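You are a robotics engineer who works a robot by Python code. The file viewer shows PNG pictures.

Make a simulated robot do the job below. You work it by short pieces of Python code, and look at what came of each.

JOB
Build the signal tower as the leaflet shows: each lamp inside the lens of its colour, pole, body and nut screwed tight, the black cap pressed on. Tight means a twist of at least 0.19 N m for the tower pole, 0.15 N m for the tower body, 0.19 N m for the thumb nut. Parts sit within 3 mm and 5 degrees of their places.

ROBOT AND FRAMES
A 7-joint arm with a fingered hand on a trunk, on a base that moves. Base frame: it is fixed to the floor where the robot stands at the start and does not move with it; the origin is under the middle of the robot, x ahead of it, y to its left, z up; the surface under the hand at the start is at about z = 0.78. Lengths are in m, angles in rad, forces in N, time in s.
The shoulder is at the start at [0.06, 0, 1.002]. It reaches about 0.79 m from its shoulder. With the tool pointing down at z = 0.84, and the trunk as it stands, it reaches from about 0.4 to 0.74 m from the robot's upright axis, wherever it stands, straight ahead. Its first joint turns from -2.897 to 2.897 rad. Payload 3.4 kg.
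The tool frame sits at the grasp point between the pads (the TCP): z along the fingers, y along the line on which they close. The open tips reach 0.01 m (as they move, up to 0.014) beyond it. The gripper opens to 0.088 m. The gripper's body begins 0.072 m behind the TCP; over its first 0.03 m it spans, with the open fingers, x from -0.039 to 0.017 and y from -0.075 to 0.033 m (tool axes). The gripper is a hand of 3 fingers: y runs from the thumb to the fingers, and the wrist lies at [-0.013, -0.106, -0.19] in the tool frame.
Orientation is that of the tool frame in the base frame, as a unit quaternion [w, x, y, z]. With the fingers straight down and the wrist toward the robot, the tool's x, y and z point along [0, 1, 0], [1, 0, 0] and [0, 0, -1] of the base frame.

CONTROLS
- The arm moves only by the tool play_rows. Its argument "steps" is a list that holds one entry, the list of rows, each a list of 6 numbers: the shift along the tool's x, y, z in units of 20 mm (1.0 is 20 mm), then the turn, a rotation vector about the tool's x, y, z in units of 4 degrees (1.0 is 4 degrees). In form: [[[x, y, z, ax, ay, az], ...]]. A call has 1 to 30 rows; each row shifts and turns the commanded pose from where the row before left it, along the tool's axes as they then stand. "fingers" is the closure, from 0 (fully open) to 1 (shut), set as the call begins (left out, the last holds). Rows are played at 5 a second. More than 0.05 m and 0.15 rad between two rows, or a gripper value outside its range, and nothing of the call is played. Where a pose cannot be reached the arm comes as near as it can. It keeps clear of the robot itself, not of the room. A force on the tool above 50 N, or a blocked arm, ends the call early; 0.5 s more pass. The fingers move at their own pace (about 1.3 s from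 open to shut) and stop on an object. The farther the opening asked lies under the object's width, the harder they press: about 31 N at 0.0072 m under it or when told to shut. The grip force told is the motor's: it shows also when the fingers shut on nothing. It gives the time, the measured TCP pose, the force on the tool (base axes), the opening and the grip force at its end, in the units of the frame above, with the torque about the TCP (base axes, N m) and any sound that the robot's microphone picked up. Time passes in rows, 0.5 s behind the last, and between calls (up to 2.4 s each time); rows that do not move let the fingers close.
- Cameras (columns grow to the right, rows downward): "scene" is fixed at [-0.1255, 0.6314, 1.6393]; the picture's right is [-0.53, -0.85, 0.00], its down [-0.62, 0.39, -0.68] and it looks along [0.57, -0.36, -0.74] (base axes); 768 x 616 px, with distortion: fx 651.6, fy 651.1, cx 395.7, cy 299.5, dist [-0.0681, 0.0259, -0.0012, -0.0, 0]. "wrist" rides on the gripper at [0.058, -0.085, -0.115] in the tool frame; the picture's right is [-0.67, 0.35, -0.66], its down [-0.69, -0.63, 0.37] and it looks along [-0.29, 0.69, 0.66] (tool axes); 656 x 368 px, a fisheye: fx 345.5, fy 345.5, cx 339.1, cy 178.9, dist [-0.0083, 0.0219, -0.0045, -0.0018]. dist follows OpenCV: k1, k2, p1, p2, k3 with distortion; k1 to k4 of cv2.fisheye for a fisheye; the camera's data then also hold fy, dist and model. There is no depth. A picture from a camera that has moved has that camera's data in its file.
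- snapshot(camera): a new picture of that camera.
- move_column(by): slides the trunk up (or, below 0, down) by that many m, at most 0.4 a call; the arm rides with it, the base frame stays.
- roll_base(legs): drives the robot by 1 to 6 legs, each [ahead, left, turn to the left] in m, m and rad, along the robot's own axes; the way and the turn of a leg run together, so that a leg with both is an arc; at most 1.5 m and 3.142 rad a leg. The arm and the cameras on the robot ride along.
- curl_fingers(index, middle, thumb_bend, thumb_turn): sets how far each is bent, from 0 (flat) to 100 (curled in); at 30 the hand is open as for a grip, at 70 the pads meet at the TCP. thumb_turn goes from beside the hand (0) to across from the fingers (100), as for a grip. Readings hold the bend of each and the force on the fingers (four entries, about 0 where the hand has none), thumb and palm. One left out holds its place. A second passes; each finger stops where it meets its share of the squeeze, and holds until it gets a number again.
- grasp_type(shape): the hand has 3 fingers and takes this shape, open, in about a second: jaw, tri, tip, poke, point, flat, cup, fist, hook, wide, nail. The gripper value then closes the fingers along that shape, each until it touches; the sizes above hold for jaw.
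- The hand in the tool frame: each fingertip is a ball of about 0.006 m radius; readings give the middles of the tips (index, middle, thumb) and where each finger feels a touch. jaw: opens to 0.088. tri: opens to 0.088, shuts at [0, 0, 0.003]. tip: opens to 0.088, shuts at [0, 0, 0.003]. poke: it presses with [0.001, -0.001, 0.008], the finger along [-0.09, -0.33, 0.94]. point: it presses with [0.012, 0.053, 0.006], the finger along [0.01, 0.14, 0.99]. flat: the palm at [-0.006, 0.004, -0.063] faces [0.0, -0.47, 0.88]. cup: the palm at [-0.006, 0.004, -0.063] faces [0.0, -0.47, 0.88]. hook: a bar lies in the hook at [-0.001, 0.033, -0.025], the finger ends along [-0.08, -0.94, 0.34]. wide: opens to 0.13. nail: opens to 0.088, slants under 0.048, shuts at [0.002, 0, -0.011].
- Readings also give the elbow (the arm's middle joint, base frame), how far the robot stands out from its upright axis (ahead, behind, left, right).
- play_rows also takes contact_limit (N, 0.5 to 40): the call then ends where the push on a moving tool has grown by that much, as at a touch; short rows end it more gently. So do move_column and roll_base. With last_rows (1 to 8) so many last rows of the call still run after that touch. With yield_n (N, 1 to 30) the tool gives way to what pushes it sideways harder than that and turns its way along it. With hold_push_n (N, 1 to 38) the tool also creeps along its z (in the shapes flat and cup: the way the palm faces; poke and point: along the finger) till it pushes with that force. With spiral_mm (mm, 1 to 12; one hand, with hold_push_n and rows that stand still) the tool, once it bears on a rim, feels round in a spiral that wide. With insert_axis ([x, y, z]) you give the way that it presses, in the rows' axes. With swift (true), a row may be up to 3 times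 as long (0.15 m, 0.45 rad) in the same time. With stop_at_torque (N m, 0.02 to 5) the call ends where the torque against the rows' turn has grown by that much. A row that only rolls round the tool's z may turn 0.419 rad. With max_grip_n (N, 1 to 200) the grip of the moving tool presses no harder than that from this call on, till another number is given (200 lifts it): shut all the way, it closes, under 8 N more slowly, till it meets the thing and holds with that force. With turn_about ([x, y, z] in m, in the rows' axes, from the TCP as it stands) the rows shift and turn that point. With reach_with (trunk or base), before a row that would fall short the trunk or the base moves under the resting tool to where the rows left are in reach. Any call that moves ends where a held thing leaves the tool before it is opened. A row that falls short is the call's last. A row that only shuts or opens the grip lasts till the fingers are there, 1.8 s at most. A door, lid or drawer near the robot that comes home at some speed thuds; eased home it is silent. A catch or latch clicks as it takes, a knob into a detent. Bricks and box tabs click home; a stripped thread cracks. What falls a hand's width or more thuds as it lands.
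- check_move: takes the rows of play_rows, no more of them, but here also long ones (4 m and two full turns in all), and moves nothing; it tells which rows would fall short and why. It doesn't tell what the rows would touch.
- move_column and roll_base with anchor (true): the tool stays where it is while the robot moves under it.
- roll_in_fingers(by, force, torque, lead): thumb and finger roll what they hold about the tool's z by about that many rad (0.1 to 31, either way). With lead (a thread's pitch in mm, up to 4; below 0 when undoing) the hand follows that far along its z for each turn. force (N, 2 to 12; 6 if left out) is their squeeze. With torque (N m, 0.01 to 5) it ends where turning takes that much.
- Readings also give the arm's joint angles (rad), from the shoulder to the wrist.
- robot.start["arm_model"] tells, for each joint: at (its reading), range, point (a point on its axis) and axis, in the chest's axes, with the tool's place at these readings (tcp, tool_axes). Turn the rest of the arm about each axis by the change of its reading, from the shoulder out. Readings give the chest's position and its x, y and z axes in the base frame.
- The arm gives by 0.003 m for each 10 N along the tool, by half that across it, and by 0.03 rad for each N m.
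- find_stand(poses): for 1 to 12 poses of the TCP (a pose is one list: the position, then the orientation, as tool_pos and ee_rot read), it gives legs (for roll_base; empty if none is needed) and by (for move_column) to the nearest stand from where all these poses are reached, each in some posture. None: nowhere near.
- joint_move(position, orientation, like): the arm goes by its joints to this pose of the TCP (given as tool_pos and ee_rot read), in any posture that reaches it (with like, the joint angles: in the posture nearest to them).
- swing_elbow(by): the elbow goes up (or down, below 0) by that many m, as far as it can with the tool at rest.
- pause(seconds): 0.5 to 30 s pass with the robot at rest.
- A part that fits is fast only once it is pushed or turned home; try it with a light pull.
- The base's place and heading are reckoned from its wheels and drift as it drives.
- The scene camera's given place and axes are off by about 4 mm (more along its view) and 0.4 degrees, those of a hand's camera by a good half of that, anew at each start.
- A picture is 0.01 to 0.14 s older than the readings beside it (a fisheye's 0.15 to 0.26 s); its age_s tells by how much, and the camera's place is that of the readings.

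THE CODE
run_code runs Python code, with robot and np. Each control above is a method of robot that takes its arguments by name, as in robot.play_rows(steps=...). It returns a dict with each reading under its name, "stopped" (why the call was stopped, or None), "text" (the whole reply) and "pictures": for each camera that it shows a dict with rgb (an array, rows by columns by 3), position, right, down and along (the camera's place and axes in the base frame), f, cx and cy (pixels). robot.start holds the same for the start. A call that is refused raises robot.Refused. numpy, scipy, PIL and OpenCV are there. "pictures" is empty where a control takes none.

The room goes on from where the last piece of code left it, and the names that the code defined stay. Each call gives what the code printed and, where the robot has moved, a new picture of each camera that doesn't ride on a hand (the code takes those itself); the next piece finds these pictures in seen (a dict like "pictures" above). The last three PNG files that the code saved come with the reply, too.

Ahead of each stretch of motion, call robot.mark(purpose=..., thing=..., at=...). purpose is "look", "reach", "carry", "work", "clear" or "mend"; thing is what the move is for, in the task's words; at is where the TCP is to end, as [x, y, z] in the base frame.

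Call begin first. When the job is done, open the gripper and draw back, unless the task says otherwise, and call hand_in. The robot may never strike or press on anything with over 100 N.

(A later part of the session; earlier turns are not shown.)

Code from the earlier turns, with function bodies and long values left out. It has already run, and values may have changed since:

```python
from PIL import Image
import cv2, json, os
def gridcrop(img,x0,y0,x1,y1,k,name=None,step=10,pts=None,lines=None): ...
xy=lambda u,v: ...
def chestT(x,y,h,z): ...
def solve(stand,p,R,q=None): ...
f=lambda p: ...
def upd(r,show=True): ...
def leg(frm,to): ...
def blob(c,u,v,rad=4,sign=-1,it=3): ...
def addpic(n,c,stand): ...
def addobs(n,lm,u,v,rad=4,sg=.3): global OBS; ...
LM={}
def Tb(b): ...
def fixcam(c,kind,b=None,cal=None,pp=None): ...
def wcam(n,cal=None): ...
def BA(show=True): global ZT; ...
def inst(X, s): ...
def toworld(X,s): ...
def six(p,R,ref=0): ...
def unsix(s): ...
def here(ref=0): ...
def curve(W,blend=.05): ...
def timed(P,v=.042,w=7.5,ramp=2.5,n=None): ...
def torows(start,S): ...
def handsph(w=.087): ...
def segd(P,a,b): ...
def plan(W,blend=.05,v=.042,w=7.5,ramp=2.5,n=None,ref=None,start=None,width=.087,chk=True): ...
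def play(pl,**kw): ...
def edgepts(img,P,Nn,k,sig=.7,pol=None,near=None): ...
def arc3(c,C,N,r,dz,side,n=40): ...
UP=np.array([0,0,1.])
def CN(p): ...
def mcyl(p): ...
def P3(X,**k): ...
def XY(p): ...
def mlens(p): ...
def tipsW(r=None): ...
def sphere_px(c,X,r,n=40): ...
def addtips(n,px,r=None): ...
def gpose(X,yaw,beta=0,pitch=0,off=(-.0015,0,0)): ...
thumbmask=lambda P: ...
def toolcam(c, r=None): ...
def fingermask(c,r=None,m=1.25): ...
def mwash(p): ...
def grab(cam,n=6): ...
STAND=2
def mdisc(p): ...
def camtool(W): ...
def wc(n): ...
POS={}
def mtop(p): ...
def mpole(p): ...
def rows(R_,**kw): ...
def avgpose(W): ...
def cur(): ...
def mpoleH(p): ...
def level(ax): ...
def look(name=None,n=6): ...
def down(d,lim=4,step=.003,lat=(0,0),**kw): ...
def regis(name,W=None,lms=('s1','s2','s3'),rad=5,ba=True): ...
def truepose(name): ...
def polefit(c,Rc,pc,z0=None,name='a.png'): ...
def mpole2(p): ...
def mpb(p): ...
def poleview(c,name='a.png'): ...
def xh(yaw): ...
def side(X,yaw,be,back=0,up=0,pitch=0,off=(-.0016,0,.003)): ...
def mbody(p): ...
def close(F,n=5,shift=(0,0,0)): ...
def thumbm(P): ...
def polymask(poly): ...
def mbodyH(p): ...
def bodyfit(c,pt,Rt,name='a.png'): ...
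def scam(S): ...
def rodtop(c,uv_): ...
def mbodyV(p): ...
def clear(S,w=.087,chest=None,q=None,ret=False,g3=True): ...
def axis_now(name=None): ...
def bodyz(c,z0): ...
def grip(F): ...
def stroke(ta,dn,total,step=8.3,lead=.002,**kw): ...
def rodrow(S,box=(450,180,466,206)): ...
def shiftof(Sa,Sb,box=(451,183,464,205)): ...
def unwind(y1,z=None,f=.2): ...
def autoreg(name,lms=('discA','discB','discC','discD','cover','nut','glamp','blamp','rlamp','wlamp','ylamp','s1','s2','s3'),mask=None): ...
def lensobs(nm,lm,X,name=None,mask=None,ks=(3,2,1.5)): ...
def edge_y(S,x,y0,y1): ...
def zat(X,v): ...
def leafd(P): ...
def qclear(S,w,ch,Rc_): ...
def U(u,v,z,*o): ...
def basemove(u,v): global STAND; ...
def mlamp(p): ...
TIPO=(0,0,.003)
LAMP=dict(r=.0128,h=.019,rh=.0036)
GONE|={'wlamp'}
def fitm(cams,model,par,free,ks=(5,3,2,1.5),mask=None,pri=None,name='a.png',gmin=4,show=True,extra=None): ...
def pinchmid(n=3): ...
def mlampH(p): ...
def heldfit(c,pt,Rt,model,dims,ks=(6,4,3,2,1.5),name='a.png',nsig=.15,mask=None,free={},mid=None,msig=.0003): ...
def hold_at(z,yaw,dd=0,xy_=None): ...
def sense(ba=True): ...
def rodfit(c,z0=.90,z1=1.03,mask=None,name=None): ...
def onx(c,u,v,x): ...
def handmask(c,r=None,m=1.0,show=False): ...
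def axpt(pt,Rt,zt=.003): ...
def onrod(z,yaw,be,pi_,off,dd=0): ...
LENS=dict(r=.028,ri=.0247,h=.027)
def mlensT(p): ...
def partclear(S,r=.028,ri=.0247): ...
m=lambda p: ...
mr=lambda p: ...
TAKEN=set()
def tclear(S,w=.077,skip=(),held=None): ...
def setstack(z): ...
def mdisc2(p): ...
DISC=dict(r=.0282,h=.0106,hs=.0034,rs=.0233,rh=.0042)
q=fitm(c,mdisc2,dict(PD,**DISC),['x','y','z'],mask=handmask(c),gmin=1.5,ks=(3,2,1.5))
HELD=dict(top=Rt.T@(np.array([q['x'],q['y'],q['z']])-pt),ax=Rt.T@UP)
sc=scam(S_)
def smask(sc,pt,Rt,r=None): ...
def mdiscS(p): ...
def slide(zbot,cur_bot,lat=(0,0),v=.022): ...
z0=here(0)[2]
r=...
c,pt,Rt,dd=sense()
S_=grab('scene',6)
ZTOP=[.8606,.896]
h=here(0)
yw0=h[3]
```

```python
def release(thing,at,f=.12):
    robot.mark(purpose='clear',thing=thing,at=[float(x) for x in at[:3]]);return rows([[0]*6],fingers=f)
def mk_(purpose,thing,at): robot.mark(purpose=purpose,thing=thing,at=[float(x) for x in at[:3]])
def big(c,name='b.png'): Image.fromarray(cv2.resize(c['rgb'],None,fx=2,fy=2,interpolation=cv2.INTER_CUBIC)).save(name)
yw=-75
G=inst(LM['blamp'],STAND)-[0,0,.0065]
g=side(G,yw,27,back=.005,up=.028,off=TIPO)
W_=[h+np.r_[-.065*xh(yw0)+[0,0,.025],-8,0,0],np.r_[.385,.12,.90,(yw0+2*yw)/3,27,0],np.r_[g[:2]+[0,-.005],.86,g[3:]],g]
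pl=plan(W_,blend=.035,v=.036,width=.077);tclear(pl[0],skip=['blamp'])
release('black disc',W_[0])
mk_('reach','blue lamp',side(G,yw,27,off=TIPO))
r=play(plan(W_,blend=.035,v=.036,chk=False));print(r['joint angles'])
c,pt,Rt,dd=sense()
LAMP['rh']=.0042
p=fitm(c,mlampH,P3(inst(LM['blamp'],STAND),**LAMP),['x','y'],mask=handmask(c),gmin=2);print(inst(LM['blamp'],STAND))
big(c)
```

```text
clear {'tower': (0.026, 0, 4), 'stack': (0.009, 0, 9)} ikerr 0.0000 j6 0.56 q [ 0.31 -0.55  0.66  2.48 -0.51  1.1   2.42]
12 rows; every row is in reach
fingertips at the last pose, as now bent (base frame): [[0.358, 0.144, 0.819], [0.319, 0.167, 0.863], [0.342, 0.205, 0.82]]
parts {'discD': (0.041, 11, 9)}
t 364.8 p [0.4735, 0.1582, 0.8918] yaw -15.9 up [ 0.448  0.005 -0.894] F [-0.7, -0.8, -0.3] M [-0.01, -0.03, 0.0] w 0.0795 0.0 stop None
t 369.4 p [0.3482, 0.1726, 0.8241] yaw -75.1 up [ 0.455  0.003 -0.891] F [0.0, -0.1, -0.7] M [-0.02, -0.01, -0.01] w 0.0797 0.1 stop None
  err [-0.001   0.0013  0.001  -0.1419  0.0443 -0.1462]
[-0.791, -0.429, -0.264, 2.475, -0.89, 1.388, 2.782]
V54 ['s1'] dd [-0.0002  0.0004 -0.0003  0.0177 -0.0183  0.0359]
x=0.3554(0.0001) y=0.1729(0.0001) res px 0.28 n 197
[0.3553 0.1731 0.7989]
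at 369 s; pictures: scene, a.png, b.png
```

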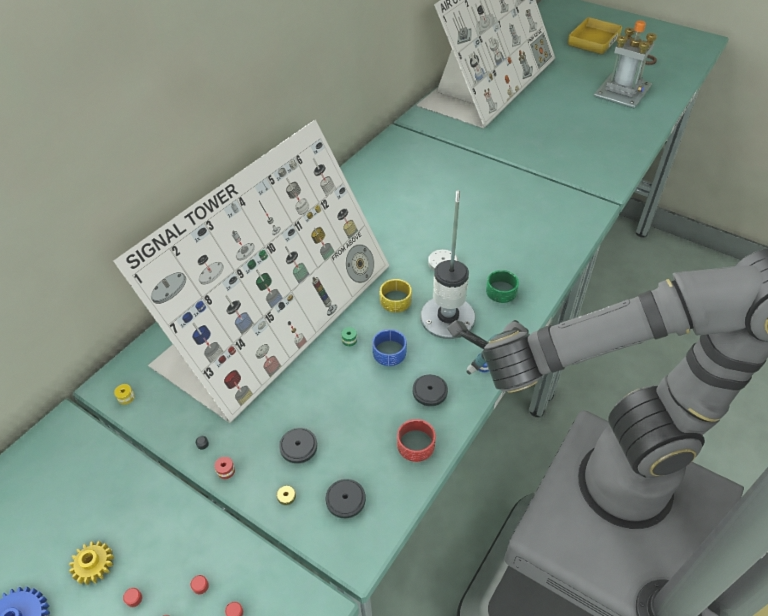

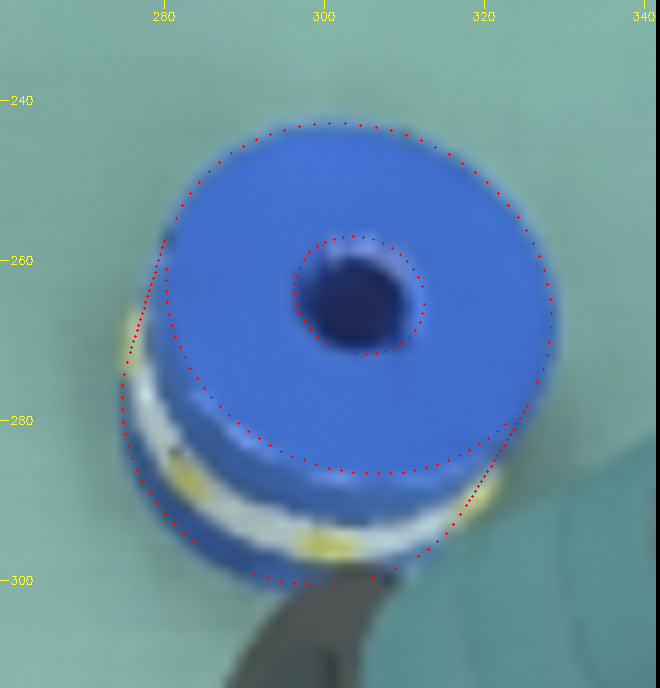

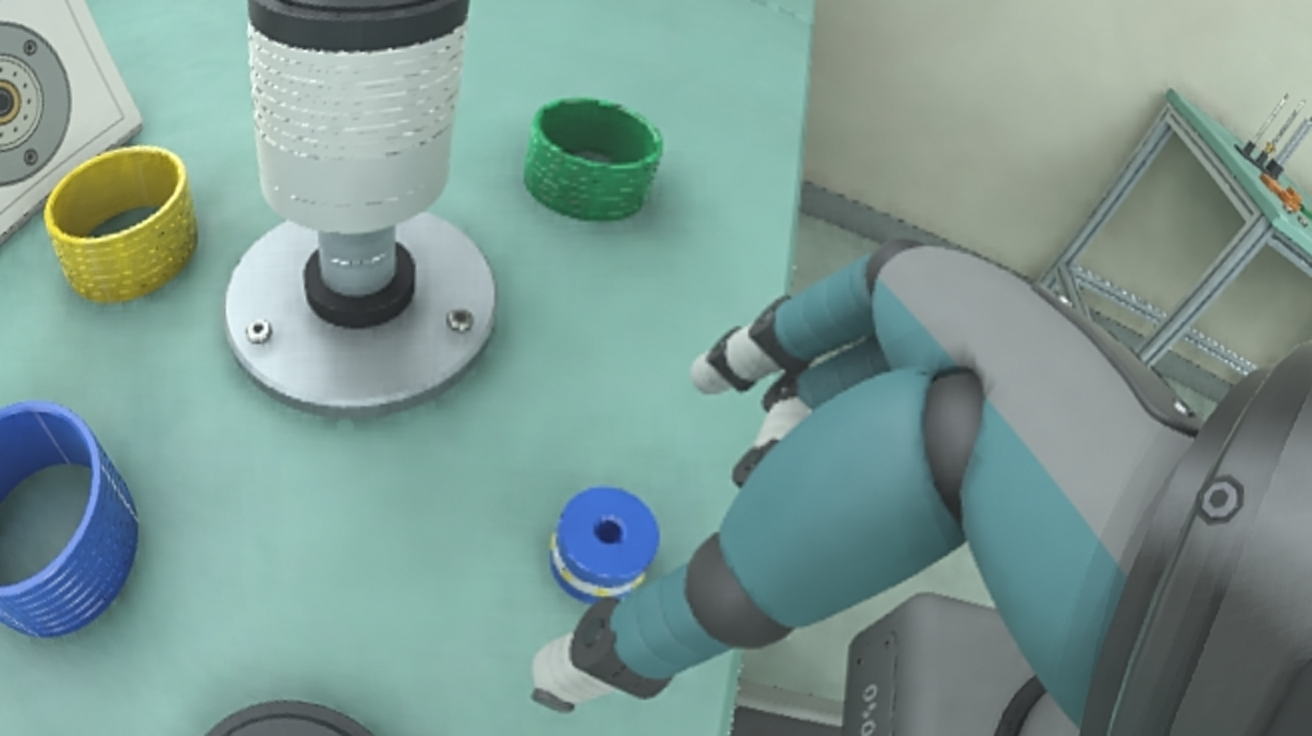

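```python
LAMP.update(r=.013,rh=.0042)
PD=dict(p,**LAMP)
G=np.array([p['x'],p['y'],p['z']-.0065])+dd
g=side(G,yw,27,off=(0,-.001,.003))
pl=plan([g+[0,0,.012,0,0,0],g],blend=.01,v=.012,width=.05)
r=play(pl,fingers=.47)
c,pt,Rt,dd=sense()
q=fitm(c,mlampH,dict(PD),['x','y'],mask=handmask(c),gmin=2,name=None)
o=Rt.T@(np.array([q['x'],q['y'],q['z']-.0065])-pt);print('in tool',o,'lat',xh(yw)@(Rt@(o-[.0003,0,.003])))
if abs(xh(yw)@(Rt@(o-[.0003,0,.003])))<.0018 and abs(o[1])<.005:
    r=grip(8);print(r.get('touch'))
    HELD=dict(top=Rt.T@(np.array([q['x'],q['y'],q['z']])-pt),ax=Rt.T@UP)
    GONE.add('blamp');TAKEN.add('blamp')
    c,pt,Rt,dd=sense()
    p=heldfit(c,pt,Rt,mlampH,dict(LAMP))
big(c)
```

```text
Traceback (most recent call last):
  File "code116", line 3, in <module>
    G=np.array([p['x'],p['y'],p['z']-.0065])+dd
      ~~~~~~~~~~~~~~~~~~~~~~~~~~~~~~~~~~~~~~^~~
ValueError: operands could not be broadcast together with shapes (3,) (6,)
at 369 s; pictures: none, as the robot has not moved
```

```python
def take(name,PD,model,dims,depth,yw,F,fing=None,be=27,offy=-.001,lim=None,dd=0,zabs=None,tol=.0018):
    global HELD,c,pt,Rt,p,q
    G=np.array([PD['x'],PD['y'],PD['z']-depth if zabs is None else zabs])
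    g=side(G,yw,be,off=(0,offy,.003))+dd
    kw={} if fing is None else dict(fingers=fing)
    if lim:kw['contact_limit']=lim
    r=play(plan([g+[0,0,.012,0,0,0],g],blend=.01,v=.008 if lim else .012,chk=False),**kw)
    c,pt,Rt,d2=sense()
    q=fitm(c,model,dict(PD,**dims),['x','y'],mask=handmask(c),gmin=1.5,name='a.png')
    o=Rt.T@(np.array([q['x'],q['y'],q['z']-depth])-pt);e=Rt@(o-[.0003,0,.003]);print('in tool',o,'lat %.4f dz %.4f'%(xh(yw)@e,e[2]))
    if abs(xh(yw)@e)<tol and abs(o[1])<.005 and abs(e[2])<.003:
        close(name,model,dims,F);return True
    print('NOT GRIPPED');big(c)
def close(name,model,dims,F):
    global HELD,c,pt,Rt,p
    r=grip(F);print(r.get('touch'))
    HELD=dict(top=Rt.T@(np.array([q['x'],q['y'],q['z']])-pt),ax=Rt.T@UP)
    GONE.add(name);TAKEN.add(name)
    c,pt,Rt,d2=sense()
    p=heldfit(c,pt,Rt,model,dict(dims));big(c)
take('blamp',PD,mlampH,LAMP,.0065,yw,8,fing=.47,dd=dd)
```

```text
t 370.7 p [0.3548, 0.1731, 0.7943] yaw -75.0 up [ 0.455  0.001 -0.891] F [0.3, 0.9, -0.5] M [0.03, -0.01, -0.04] w 0.0469 0.0 stop None
  err [ 0.0006  0.0011 -0.0005 -0.0226  0.0735 -0.0982]
V55 ['s1'] dd [-0.0006  0.0001 -0.0005 -0.0098 -0.0512  0.0285]
x=0.3550(0.0001) y=0.1735(0.0001) res px 0.28 n 186
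in tool [-0.0008 -0.0012  0.0017] lat -0.0016 dz 0.0007
t 372.8 p [0.3548, 0.173, 0.7943] yaw -75.0 up [ 0.455  0.001 -0.891] F [0.5, 0.8, -0.1] M [0.01, 0.02, 0.01] w 0.0188 7.6 stop None
   [[0.0003, 0.0137, 0.0029], [-0.0069, -0.0033, -0.0462], [-0.0004, -0.0197, 0.003]] [8.3, 0.0, 0.0, 0.0, 8.3, 0.1]
[[0.0, 0.0113, 0.0028], None, [-0.0001, -0.0148, 0.0019]]
V56 ['s1', 's3'] dd [-0.0001 -0.     -0.     -0.0034 -0.0093 -0.0002]
x=0.3542(0.0001) y=0.1741(0.0002) z=0.7985(0.0004) nx=0.0300(0.0132) ny=0.0359(0.0124) res px 0.22 n 161
top [ 0.0021 -0.0018 -0.0042] bot [-0.0072 -0.0014  0.0123] level [29.2  1.5] mid [-0.     -0.0017  0.0023] bottom world [0.3537 0.1734 0.7795]
at 373 s; pictures: scene, a.png, b.png
```

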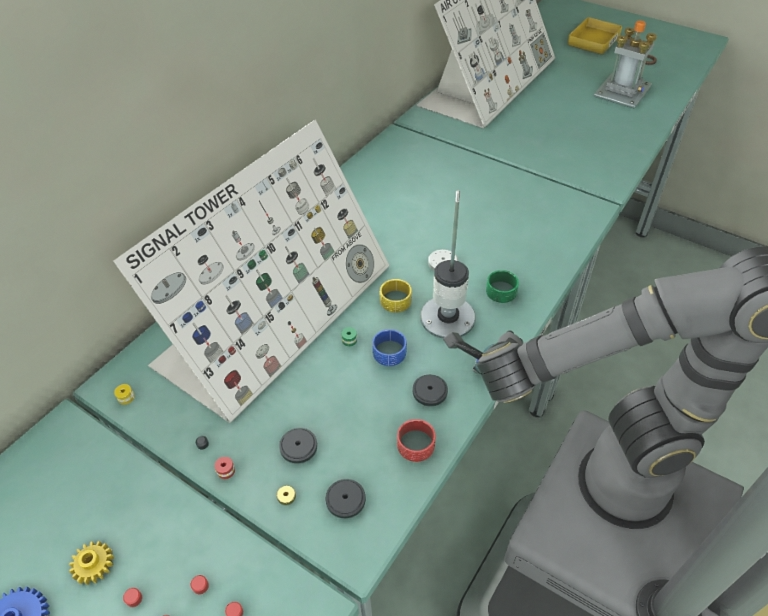

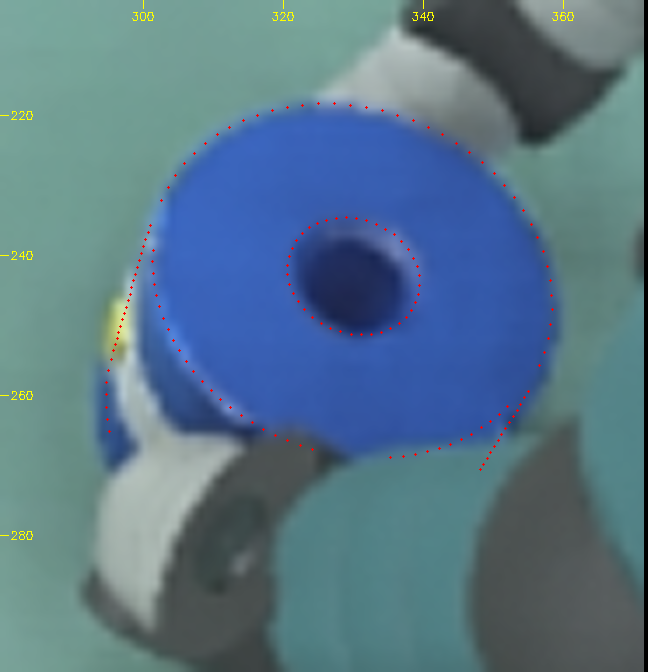

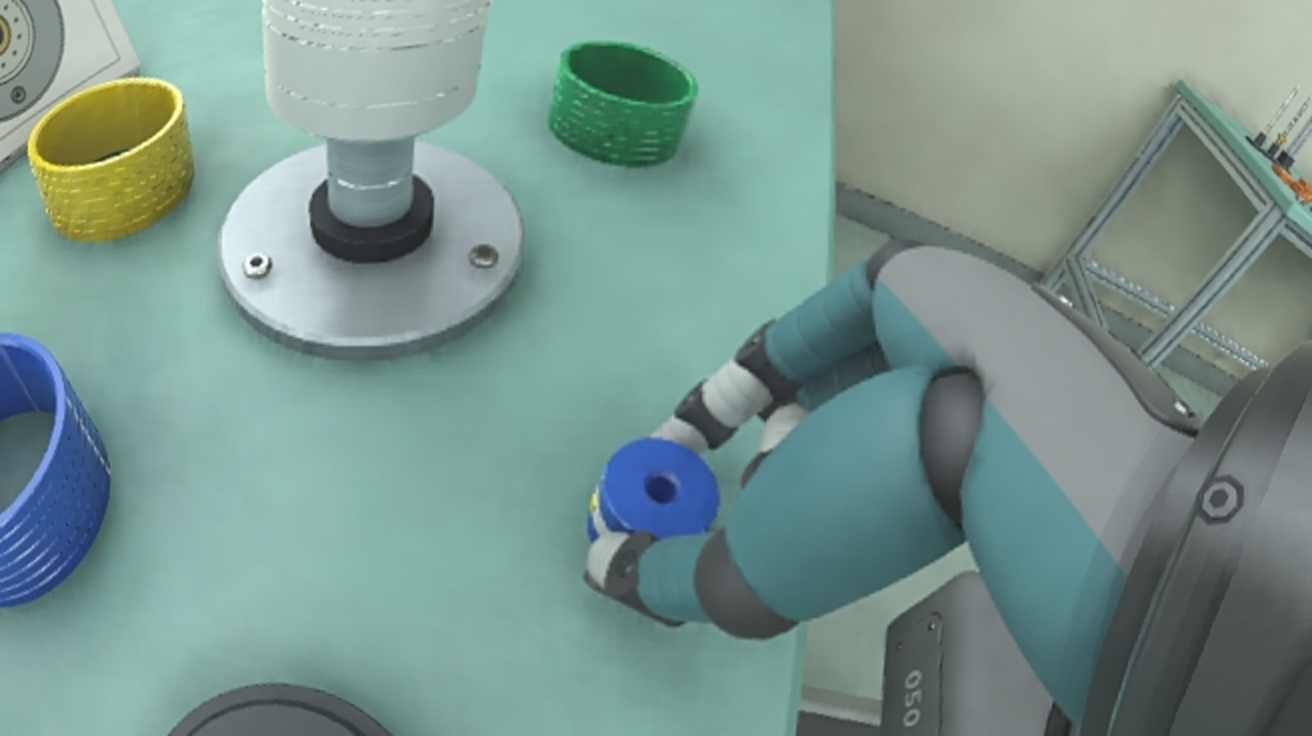

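```python
def heldlevel(model,dims):
    global p
    p=fitm(c,model,P3(pt+Rt@HELD['top'],**dims),['x','y','z'],ks=(2,1.5),mask=handmask(c),name=None,gmin=1.5,extra=lambda p:(np.array([p['x'],p['y']])-(pt+Rt@pinchmid())[:2])/.0003)
    HELD.update(top=Rt.T@(CN(p)[0]-pt),ax=Rt.T@UP);HELD['bot']=HELD['top']-HELD['ax']*dims['h'];print(HELD)
heldlevel(mlampH,LAMP)
yw=-25
a=hold_at(1.066,yw);h=here(0)
W_=[h+[0.005,0,.06,3,0,0],np.r_[a[:2]+(h[:2]-a[:2])*.5,a[2]+.012,a[3:]+[-8,0,0]],a+[0,0,.02,0,0,0],a]
pl=plan(W_,blend=[.04,.05,.02],v=.036,ramp=3,width=.03);partclear(pl[0],.013,.004);tclear(pl[0],.03,held=.013)
mk_('carry','blue lamp',hold_at(.896,yw))
r=play(pl);print(r['joint angles'])
c,pt,Rt,dd=sense()
p=heldfit(c,pt,Rt,mlampH,dict(LAMP),nsig=.03)
def scenefit(model,dims,free=['x','y'],name='c.png'):
    global sc,S_
    S_=grab('scene',6);sc=scam(S_);N_=Rt@HELD['ax']
    qs=fitm(sc,model,P3(pt+Rt@HELD['top'],nx=N_[0],ny=N_[1],**dims),free,ks=(3,2,1.5),mask=smask(sc,pt,Rt),gmin=2,name=name)
    b=np.array([qs['x'],qs['y'],qs['z']])-N_*dims['h'];X=inst(LM['stud'],STAND);ro=rodfit(sc,max(.93,ZTOP[-1]+.03),1.025) if ZTOP[-1]<.98 else np.zeros(3)
    bw=pt+Rt@HELD['bot'];n=np.array([.617,.787]);a_=np.array([.787,-.617]);es=(b-X-ro)[:2];ew=(bw-X)[:2]
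    print('offset scene lat %.4f along %.4f | wrist lat %.4f along %.4f'%(es@n,es@a_,ew@n,ew@a_),'z',bw[2].round(4));return es,ew
def mlampS(p):
    C,N=CN(p);N=N/np.linalg.norm(N);return [(C,N,p['r'],0,(90,270)),(C,N,p['r'],-p['h'],(-85,85)),(C,N,p['rh'],0,'all')]+[('line',C-N*.001,C-N*.018,p['r'],s) for s in(1,-1)]
es,ew=scenefit(mlampS,LAMP)
big(c)
```

```text
x=0.3542(0.0001) y=0.1740(0.0002) z=0.7986(0.0003) res px 0.25 n 161
{'top': array([ 0.0021, -0.0017, -0.0044]), 'ax': array([ 0.4548,  0.001 , -0.8906]), 'h': 0.019, 'bot': array([-0.0066, -0.0018,  0.0125])}
clear {'tower': (0.02, 13, 9), 'stack': (0.06, 4, 6)} ikerr 0.0000 j6 1.14 q [-0.13 -0.3  -0.27  1.52 -0.22  1.14  0.88]
14 rows; every row is in reach
fingertips at the last pose, as now bent (base frame): [[0.488, 0.158, 1.078], [0.46, 0.138, 1.118], [0.457, 0.171, 1.077]]
part-rod clearance 0.0100 at row 12
parts {}
t 376.1 p [0.475, 0.1623, 1.081] yaw -24.7 up [ 0.461  0.    -0.887] F [-0.1, -0.9, -1.2] M [0.05, -0.01, -0.01] w 0.0189 8.4 stop None
  err [0.0004 0.0005 0.0008 0.2835 0.4168 0.0489]
[-1.161, -0.579, -0.784, 1.518, -0.852, 1.342, 1.246]
V57 ['glamp', 's1'] dd [ 0.      0.0009 -0.      0.0527  0.1256  0.0621]
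x=0.4733(0.0002) y=0.1612(0.0001) z=1.0861(0.0004) nx=-0.0066(0.0124) ny=0.0063(0.0073) res px 0.36 n 159
top [ 0.0021 -0.0019 -0.0046] bot [-0.0067 -0.0018  0.0122] level [27.5  0.4] mid [ 0.     -0.0018  0.0022] bottom world [0.4734 0.161  1.0671]
x=0.4716(0.0007) y=0.1608(0.0003) res px 0.18 n 42
a=-0.0003(0.0004) b=-0.0005(0.0004) res px 0.09 n 42
offset scene lat -0.0017 along 0.0001 | wrist lat -0.0009 along 0.0012 z 1.0671
at 376 s; pictures: scene, a.png, c.png, b.png
```

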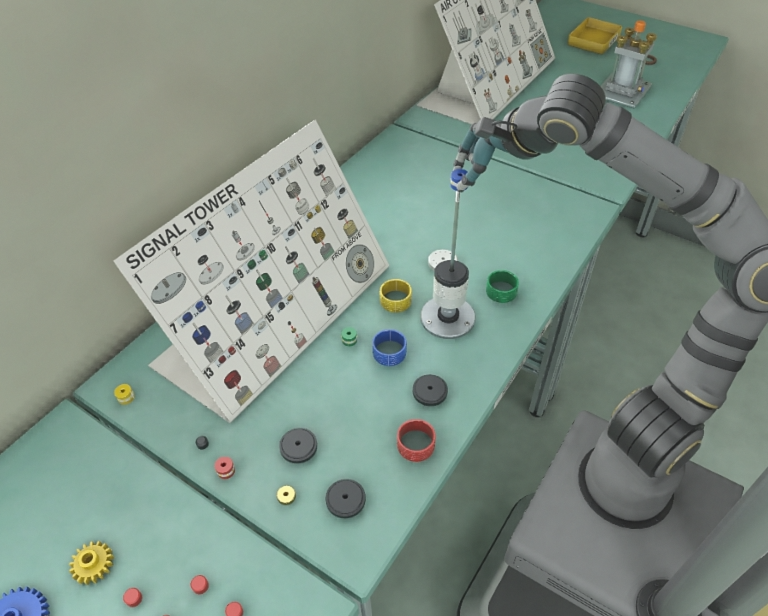

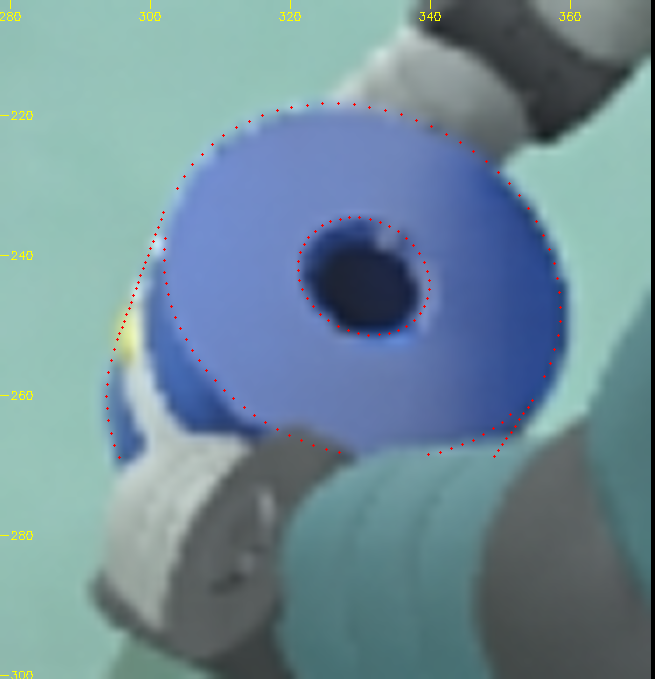

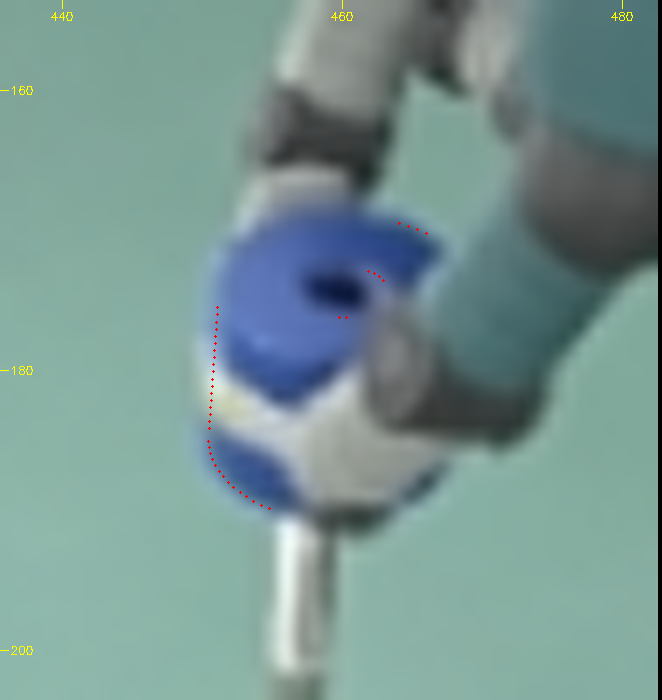

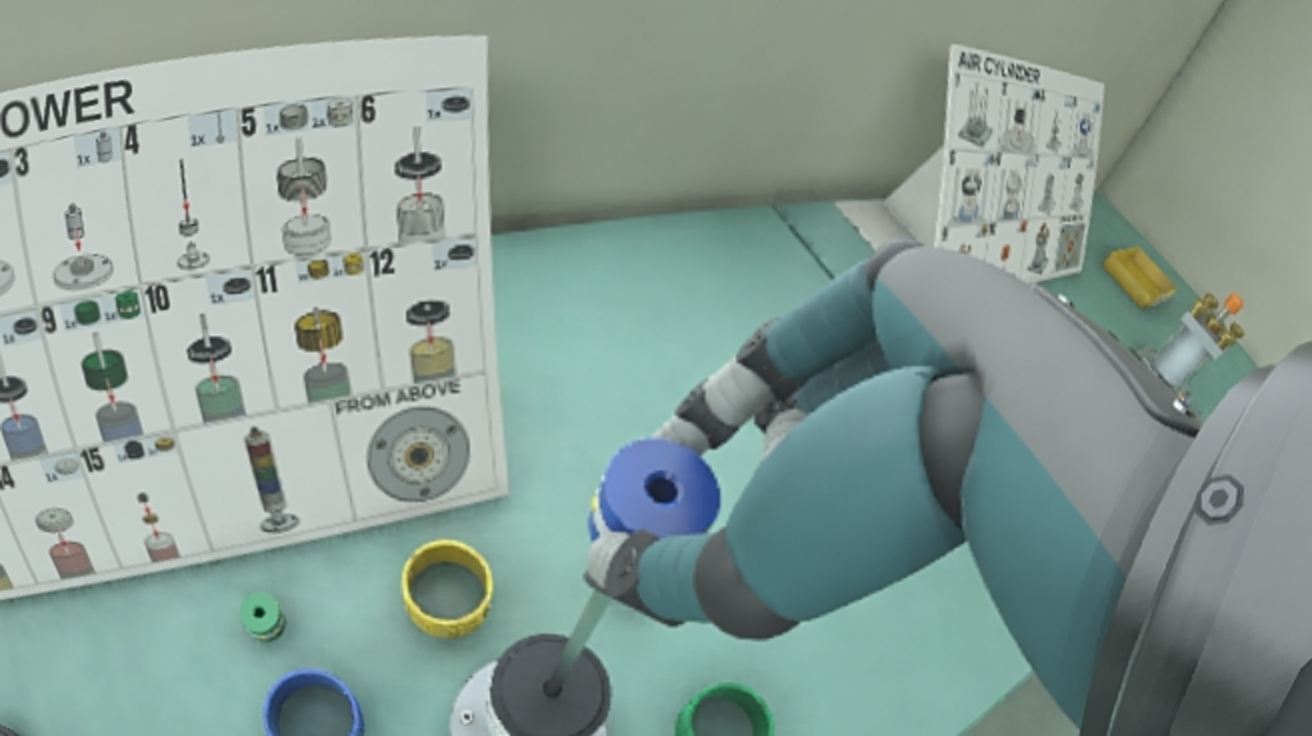

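```python
z0=here(0)[2]
r=down(.026,lim=3,lat=(.0001,.0009))
print('sank',z0-here(0)[2])
c,pt,Rt,dd=sense()
p=heldfit(c,pt,Rt,mlampH,dict(LAMP),nsig=.05)
```

```text
t 378.6 p [0.4745, 0.1617, 1.0538] yaw -24.7 up [ 0.46   0.002 -0.888] F [0.5, 0.0, -0.3] M [0.03, -0.01, -0.02] w 0.019 7.9 stop None
  err [-0.0008 -0.0007 -0.0013 -0.0203 -0.0486 -0.0798]
sank 0.027262286597404817
V58 ['glamp', 's1'] dd [ 0.0001  0.0001 -0.      0.0051  0.0173  0.0005]
x=0.4731(0.0002) y=0.1623(0.0001) z=1.0601(0.0004) nx=-0.0266(0.0156) ny=-0.0165(0.0087) res px 0.28 n 140
top [ 0.0022 -0.0019 -0.0055] bot [-0.0061 -0.0016  0.0116] level [26.   0.9] mid [-0.     -0.0018  0.0023] bottom world [0.4736 0.1626 1.0412]
at 379 s; pictures: scene, a.png
```

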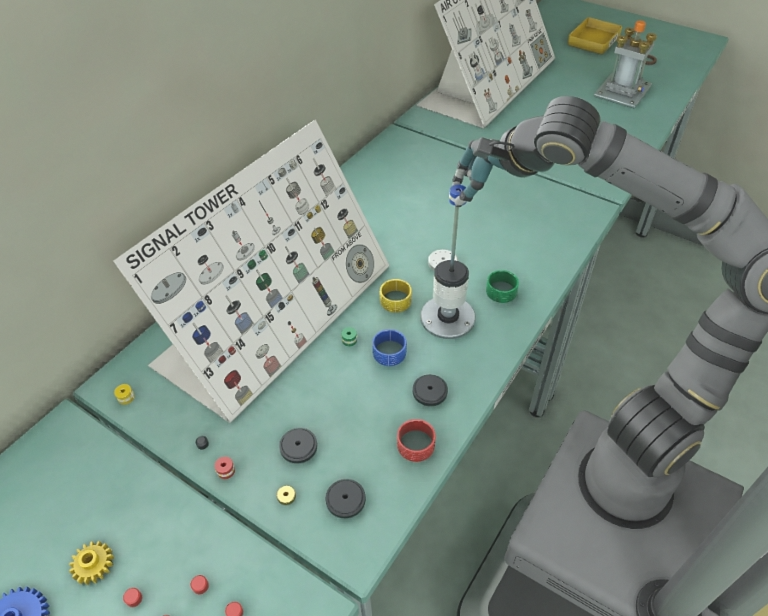

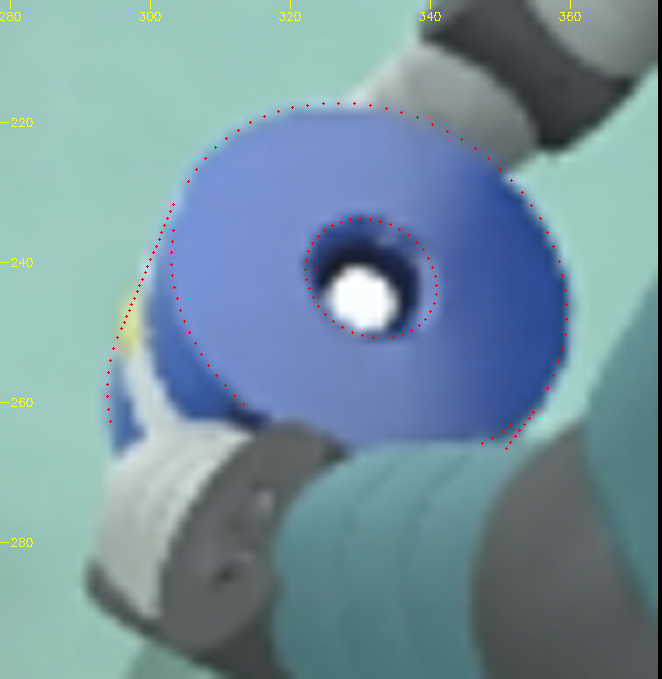

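```python
r=slide(.903,1.041)
z0=here(0)[2]
if not r['stopped'] and np.linalg.norm(r['contact_force'])<5:
    r=down(.011,lim=3.5)
print('sank',z0-here(0)[2],r['joint angles'])
c,pt,Rt,dd=sense()
p=heldfit(c,pt,Rt,mlampH,dict(LAMP),nsig=.03);big(c)
h=here(0);yw0=h[3]
for yw in(-40,-55):
    G=inst(POS['blens'],STAND)-[0,0,.0065]
    g=side(G,yw,27,back=.008,up=.03,off=TIPO)
    W_=[h+np.r_[-.055*xh(yw0)+[-.01,0,.015],-4,0,0],np.r_[.385,.14,.915,yw,27,0],np.r_[.39,.24,.88,g[3:]],g,side(G,yw,27,off=TIPO)]
    setstack(.9);print(yw);pl=plan(W_,blend=.035,v=.036,width=.077);tclear(pl[0],skip=['blens'])
```

```text
t 380.9 p [0.4764, 0.1622, 0.9175] yaw -24.7 up [ 0.46   0.002 -0.888] F [2.0, 2.0, 0.7] M [0.0, -0.02, -0.05] w 0.019 7.8 stop None
  err [ 0.0012  0.0001  0.0012 -0.0025 -0.0714 -0.0348]
t 382.5 p [0.4751, 0.1623, 0.9101] yaw -24.8 up [ 0.462 -0.    -0.887] F [0.3, 2.1, 2.9] M [0.02, -0.03, -0.03] w 0.0197 7.5 stop stopped in row 5: the force on the tool changed by as much as was asked; the commanded pose now lies on the row's line, as far along as the tool got
  err [-0.0013  0.0001  0.0036 -0.0709  0.0747  0.1167]
sank 0.007399999999999962 [-0.976, -0.731, -0.845, 2.171, -1.075, 0.916, 1.546]
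V59 ['glamp', 's1'] dd [ 0.0001  0.0001  0.0001  0.0034  0.0213 -0.0071]
x=0.4733(0.0002) y=0.1620(0.0001) z=0.9169(0.0004) nx=-0.0464(0.0136) ny=-0.0157(0.0079) res px 0.27 n 143
top [ 0.0023 -0.0021 -0.0063] bot [-0.0059 -0.0014  0.0108] level [25.5  2. ] mid [-0.0007 -0.0016  0.0025] bottom world [0.4741 0.1623 0.8979]
-40
clear {'tower': (0.022, 0, 4), 'stack': (0.014, 8, 5)} ikerr 0.0000 j6 0.72 q [-0.3  -0.04  0.01  2.21 -1.01  0.72  2.32]
12 rows; every row is in reach
fingertips at the last pose, as now bent (base frame): [[0.47, 0.279, 0.801], [0.439, 0.266, 0.844], [0.445, 0.299, 0.802]]
parts {'ylens': (0.032, 11, 6), 'discD': (0.041, 11, 8)}
-55
clear {'tower': (0.021, 0, 4), 'stack': (0.015, 0, 9)} ikerr 0.0000 j6 0.88 q [-0.38  0.06  0.01  2.09 -0.95  0.96  2.52]
14 rows; every row is in reach
fingertips at the last pose, as now bent (base frame): [[0.467, 0.276, 0.801], [0.434, 0.272, 0.844], [0.449, 0.302, 0.802]]
parts {'ylens': (0.038, 13, 6), 'discD': (0.049, 13, 8)}
at 382 s; pictures: scene, a.png, b.png
```

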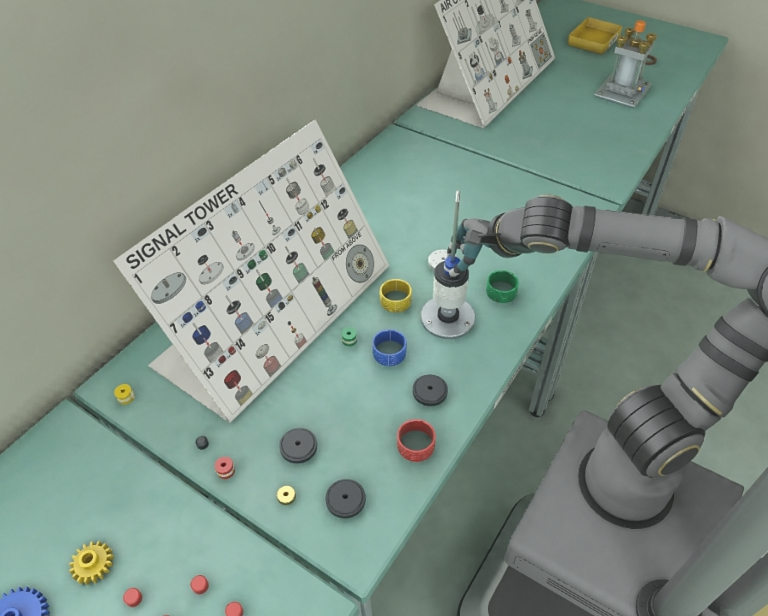

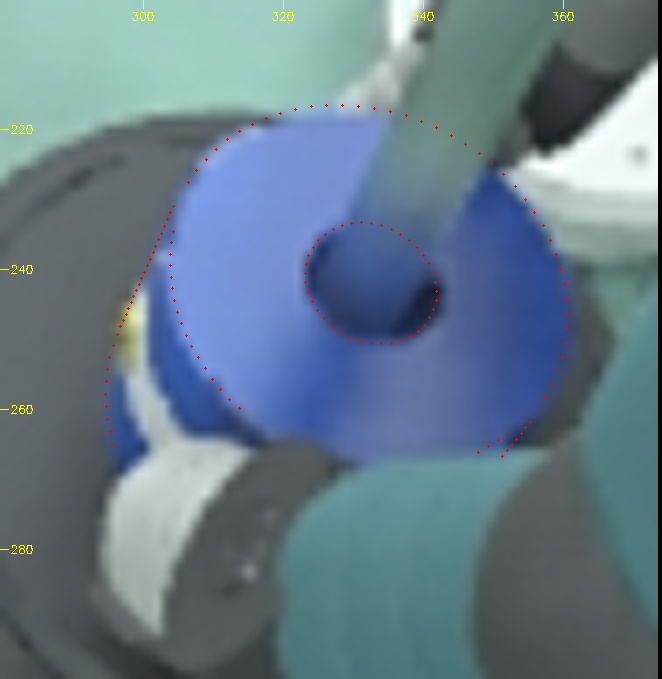

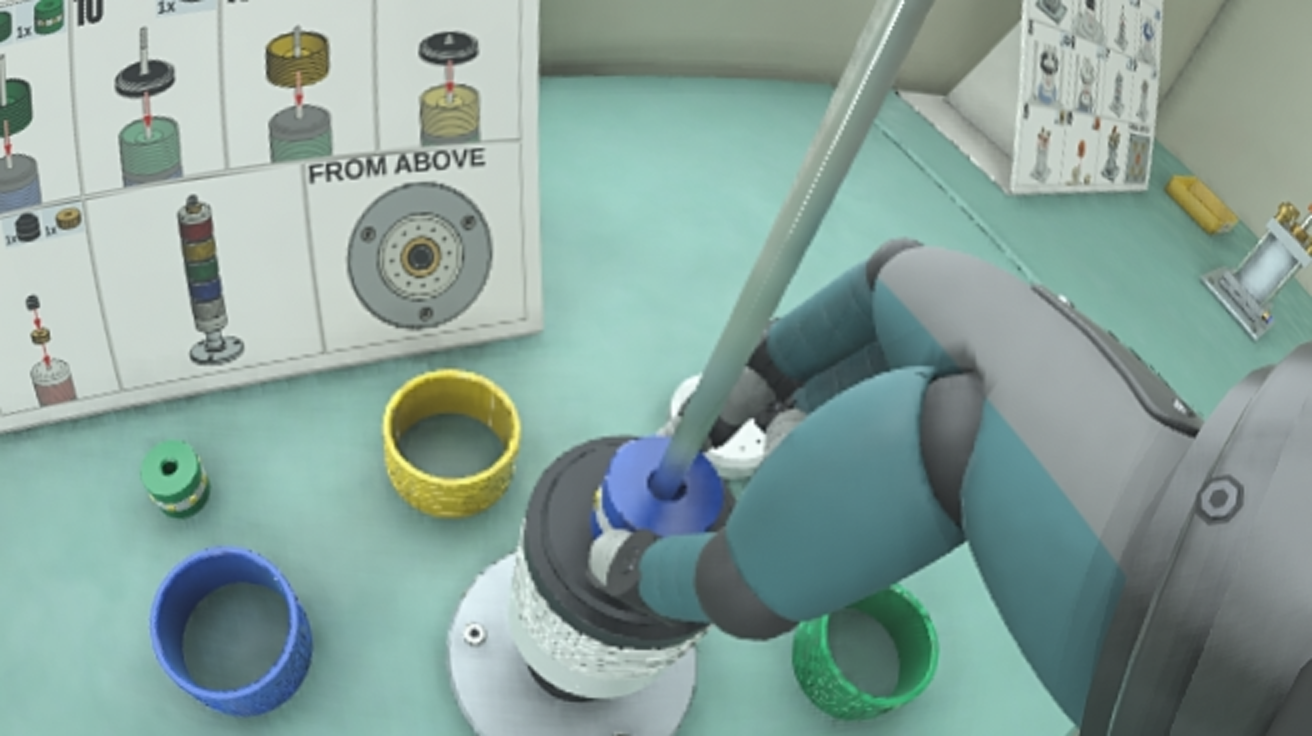

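```python
yw=-55
G=inst(POS['blens'],STAND)-[0,0,.0065]
g=side(G,yw,27,back=.008,up=.03,off=TIPO)
W_=[h+np.r_[-.055*xh(yw0)+[-.01,0,.012],-4,0,0],np.r_[.375,.14,.915,yw+8,27,0],np.r_[.39,.27,.875,g[3:]],g]
pl=plan(W_+[side(G,yw,27,off=TIPO)],blend=.045,v=.04,width=.077);tclear(pl[0],skip=['blens'])
for k in (2,4,6,8,10):clear(pl[0][k:k+2],.077)
```

```text
clear {'tower': (0.023, 0, 4), 'stack': (0.015, 0, 9)} ikerr 0.0000 j6 0.88 q [-0.39  0.06  0.01  2.09 -0.95  0.96  2.52]
12 rows; every row is in reach
fingertips at the last pose, as now bent (base frame): [[0.467, 0.276, 0.801], [0.434, 0.273, 0.844], [0.449, 0.302, 0.802]]
parts {'ylens': (0.038, 11, 6), 'discD': (0.049, 11, 8)}
clear {'tower': (0.055, 0, 6), 'stack': (0.04, 0, 6)} ikerr 0.0000 j6 1.04 q [-0.53 -0.82 -0.37  2.37 -0.92  1.09  1.75]
clear {'tower': (0.052, 1, 6), 'stack': (0.029, 1, 6)} ikerr 0.0000 j6 1.21 q [-0.6  -0.62 -0.19  2.35 -0.9   1.21  2.15]
clear {'tower': (0.052, 0, 6), 'stack': (0.027, 0, 6)} ikerr 0.0000 j6 1.21 q [-0.7  -0.31 -0.17  2.21 -0.89  1.21  2.39]
clear {'tower': (0.056, 1, 5), 'stack': (0.026, 1, 5)} ikerr 0.0000 j6 1.05 q [-0.69 -0.05 -0.26  2.1  -0.91  1.05  2.44]
clear {'tower': (0.066, 0, 4), 'stack': (0.027, 0, 5)} ikerr 0.0000 j6 0.95 q [-0.7   0.06 -0.31  2.09 -0.93  0.95  2.5 ]
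at 382 s; pictures: scene
```

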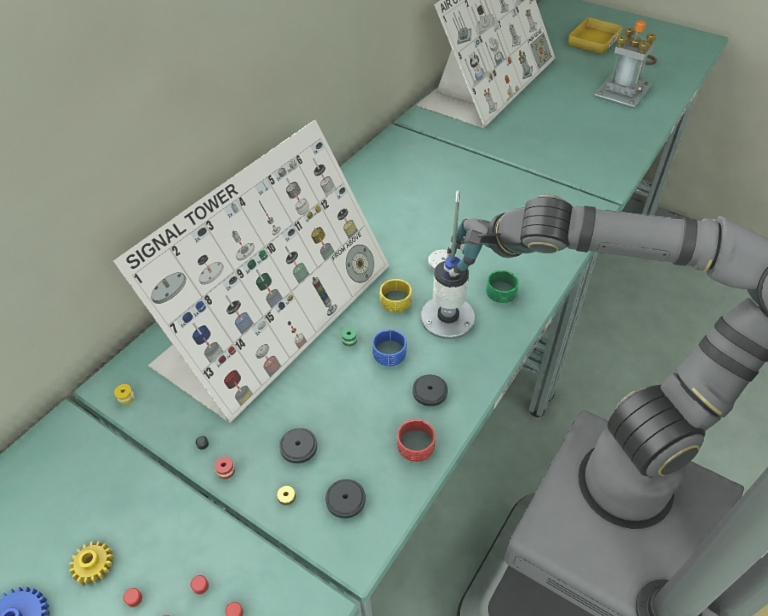

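```python
release('blue lamp',W_[0])
mk_('reach','blue lens',side(G,yw,27,off=TIPO))
r=play(plan(W_,blend=.045,v=.04,chk=False));print(r['joint angles'])
c,pt,Rt,dd=sense()
p=fitm(c,mlensT,P3(inst(POS['blens'],STAND),**LENS),['x','y'],mask=handmask(c),gmin=2);print(inst(POS['blens'],STAND))
p2=fitm(c,mlensT,p,['x','y','z'],mask=handmask(c),gmin=2,name=None)
big(c)
```

```text
t 384.1 p [0.4738, 0.1624, 0.9103] yaw -24.9 up [ 0.461 -0.    -0.887] F [0.2, -0.2, 0.4] M [0.01, 0.02, 0.02] w 0.079 0.1 stop None
t 386.9 p [0.4544, 0.283, 0.8332] yaw -55.0 up [ 0.45   0.003 -0.893] F [0.8, 0.6, 0.0] M [0.01, -0.01, 0.01] w 0.0787 0.1 stop None
  err [ 0.0007 -0.0001 -0.001   0.0004 -0.269  -0.1889]
[-0.801, -0.009, -0.408, 2.065, -0.906, 1.019, 2.423]
V60 ['cover', 'glamp'] dd [ 0.0001 -0.     -0.0001  0.025  -0.      0.0023]
x=0.4624(0.0001) y=0.2895(0.0001) res px 0.18 n 131
[0.4614 0.2884 0.808 ]
x=0.4624(0.0002) y=0.2895(0.0002) z=0.8080(0.0004) res px 0.18 n 131
at 387 s; pictures: scene, a.png, b.png
```

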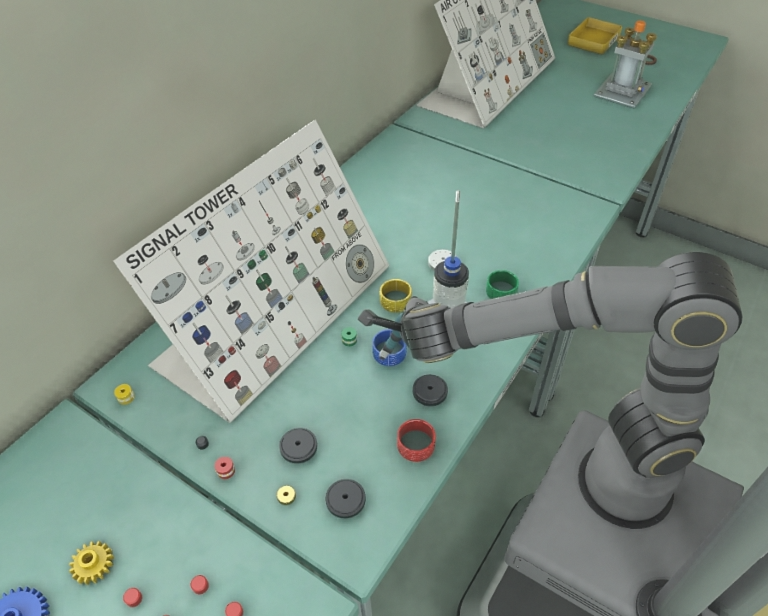

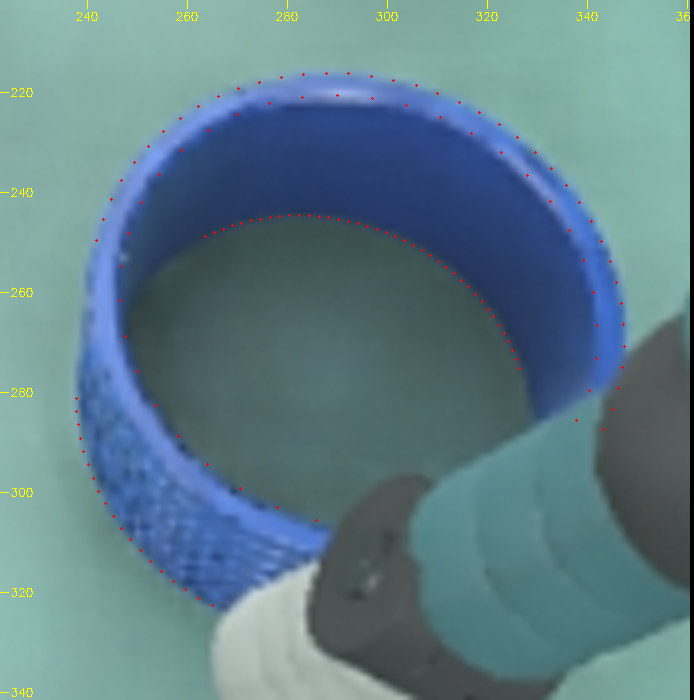

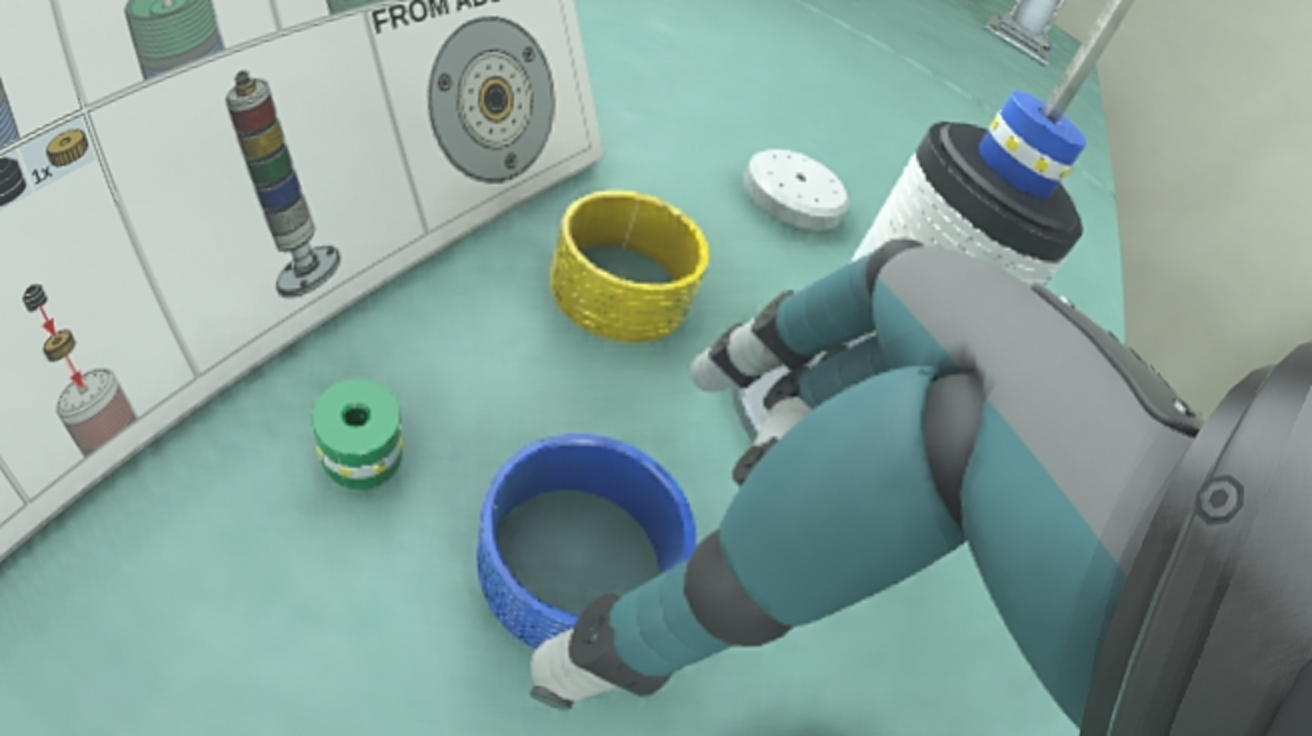

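```python
ok=take('blens',dict(p),mlensT,LENS,.0065,yw,8,offy=-.002,dd=dd)
if ok:
    heldlevel(mlensT,LENS)
    yw=-30
    a=hold_at(1.095,yw);b=hold_at(.908,yw);h=here(0)
    W_=[h+[-.003,0.003,.06,0,0,0],np.r_[h[:2]+[-.015,-.01],a[2]-.02,h[3:]+[8,0,0]],a+[0,0,.012,0,0,0],b]
    pl=plan(W_,blend=[.04,.06,.04],v=.034,ramp=3,width=.056);partclear(pl[0]);tclear(pl[0],.056,held=.028)
```

```text
t 388.4 p [0.4626, 0.2878, 0.8042] yaw -55.0 up [ 0.458 -0.    -0.889] F [-0.4, -0.2, -0.1] M [0.02, 0.02, -0.01] w 0.0787 0.0 stop None
  err [ 0.      0.0007  0.0001 -0.0535  0.2901  0.0111]
V61 ['cover', 'glamp'] dd [-0.0001  0.0003 -0.0003  0.0183 -0.0025  0.0377]
x=0.4621(0.0001) y=0.2897(0.0001) res px 0.21 n 111
in tool [-0.0007 -0.0024  0.0032] lat -0.0008 dz -0.0007
t 390.5 p [0.4626, 0.288, 0.8042] yaw -55.0 up [ 0.458 -0.    -0.889] F [-0.2, -0.1, 0.4] M [0.0, -0.01, 0.02] w 0.0525 8.6 stop None
   [[0.0002, 0.029, 0.0032], [-0.0065, -0.0026, -0.0443], [0.0003, -0.0347, 0.0028]] [6.9, 0.1, 0.1, 0.1, 7.1, 0.0]
[[-0.0002, 0.0243, 0.0026], None, [0.0002, -0.0305, 0.0036]]
V62 ['cover', 'glamp'] dd [ 0.      0.      0.0001 -0.0004  0.0041 -0.0073]
x=0.4619(0.0002) y=0.2911(0.0002) z=0.8073(0.0004) nx=0.0099(0.0058) ny=0.0286(0.0052) res px 0.19 n 112
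top [ 0.0026 -0.0032 -0.002 ] bot [-0.0104 -0.0028  0.0217] level [28.6  1. ] mid [ 0.     -0.0031  0.0031] bottom world [0.4616 0.2903 0.7803]
x=0.4615(0.0002) y=0.2906(0.0002) z=0.8079(0.0003) res px 0.23 n 109
{'top': array([ 0.0023, -0.0031, -0.0028]), 'ax': array([ 0.4575,  0.0008, -0.8892]), 'h': 0.027, 'bot': array([-0.01  , -0.0031,  0.0212])}
clear {'tower': (0.015, 20, 4), 'stack': (0.017, 20, 9)} ikerr 0.0000 j6 0.67 q [ 0.19 -0.4  -0.02  2.11 -0.24  0.67  1.03]
21 rows; every row is in reach
fingertips at the last pose, as now bent (base frame): [[0.501, 0.147, 0.929], [0.459, 0.138, 0.967], [0.445, 0.178, 0.929]]
part-rod clearance 0.0217 at row 14
parts {'ylens': (0.046, 0, 6), 'glamp': (0.032, 0, 'held'), 'discD': (0.047, 0, 'held')}
at 390 s; pictures: scene, a.png, b.png
```

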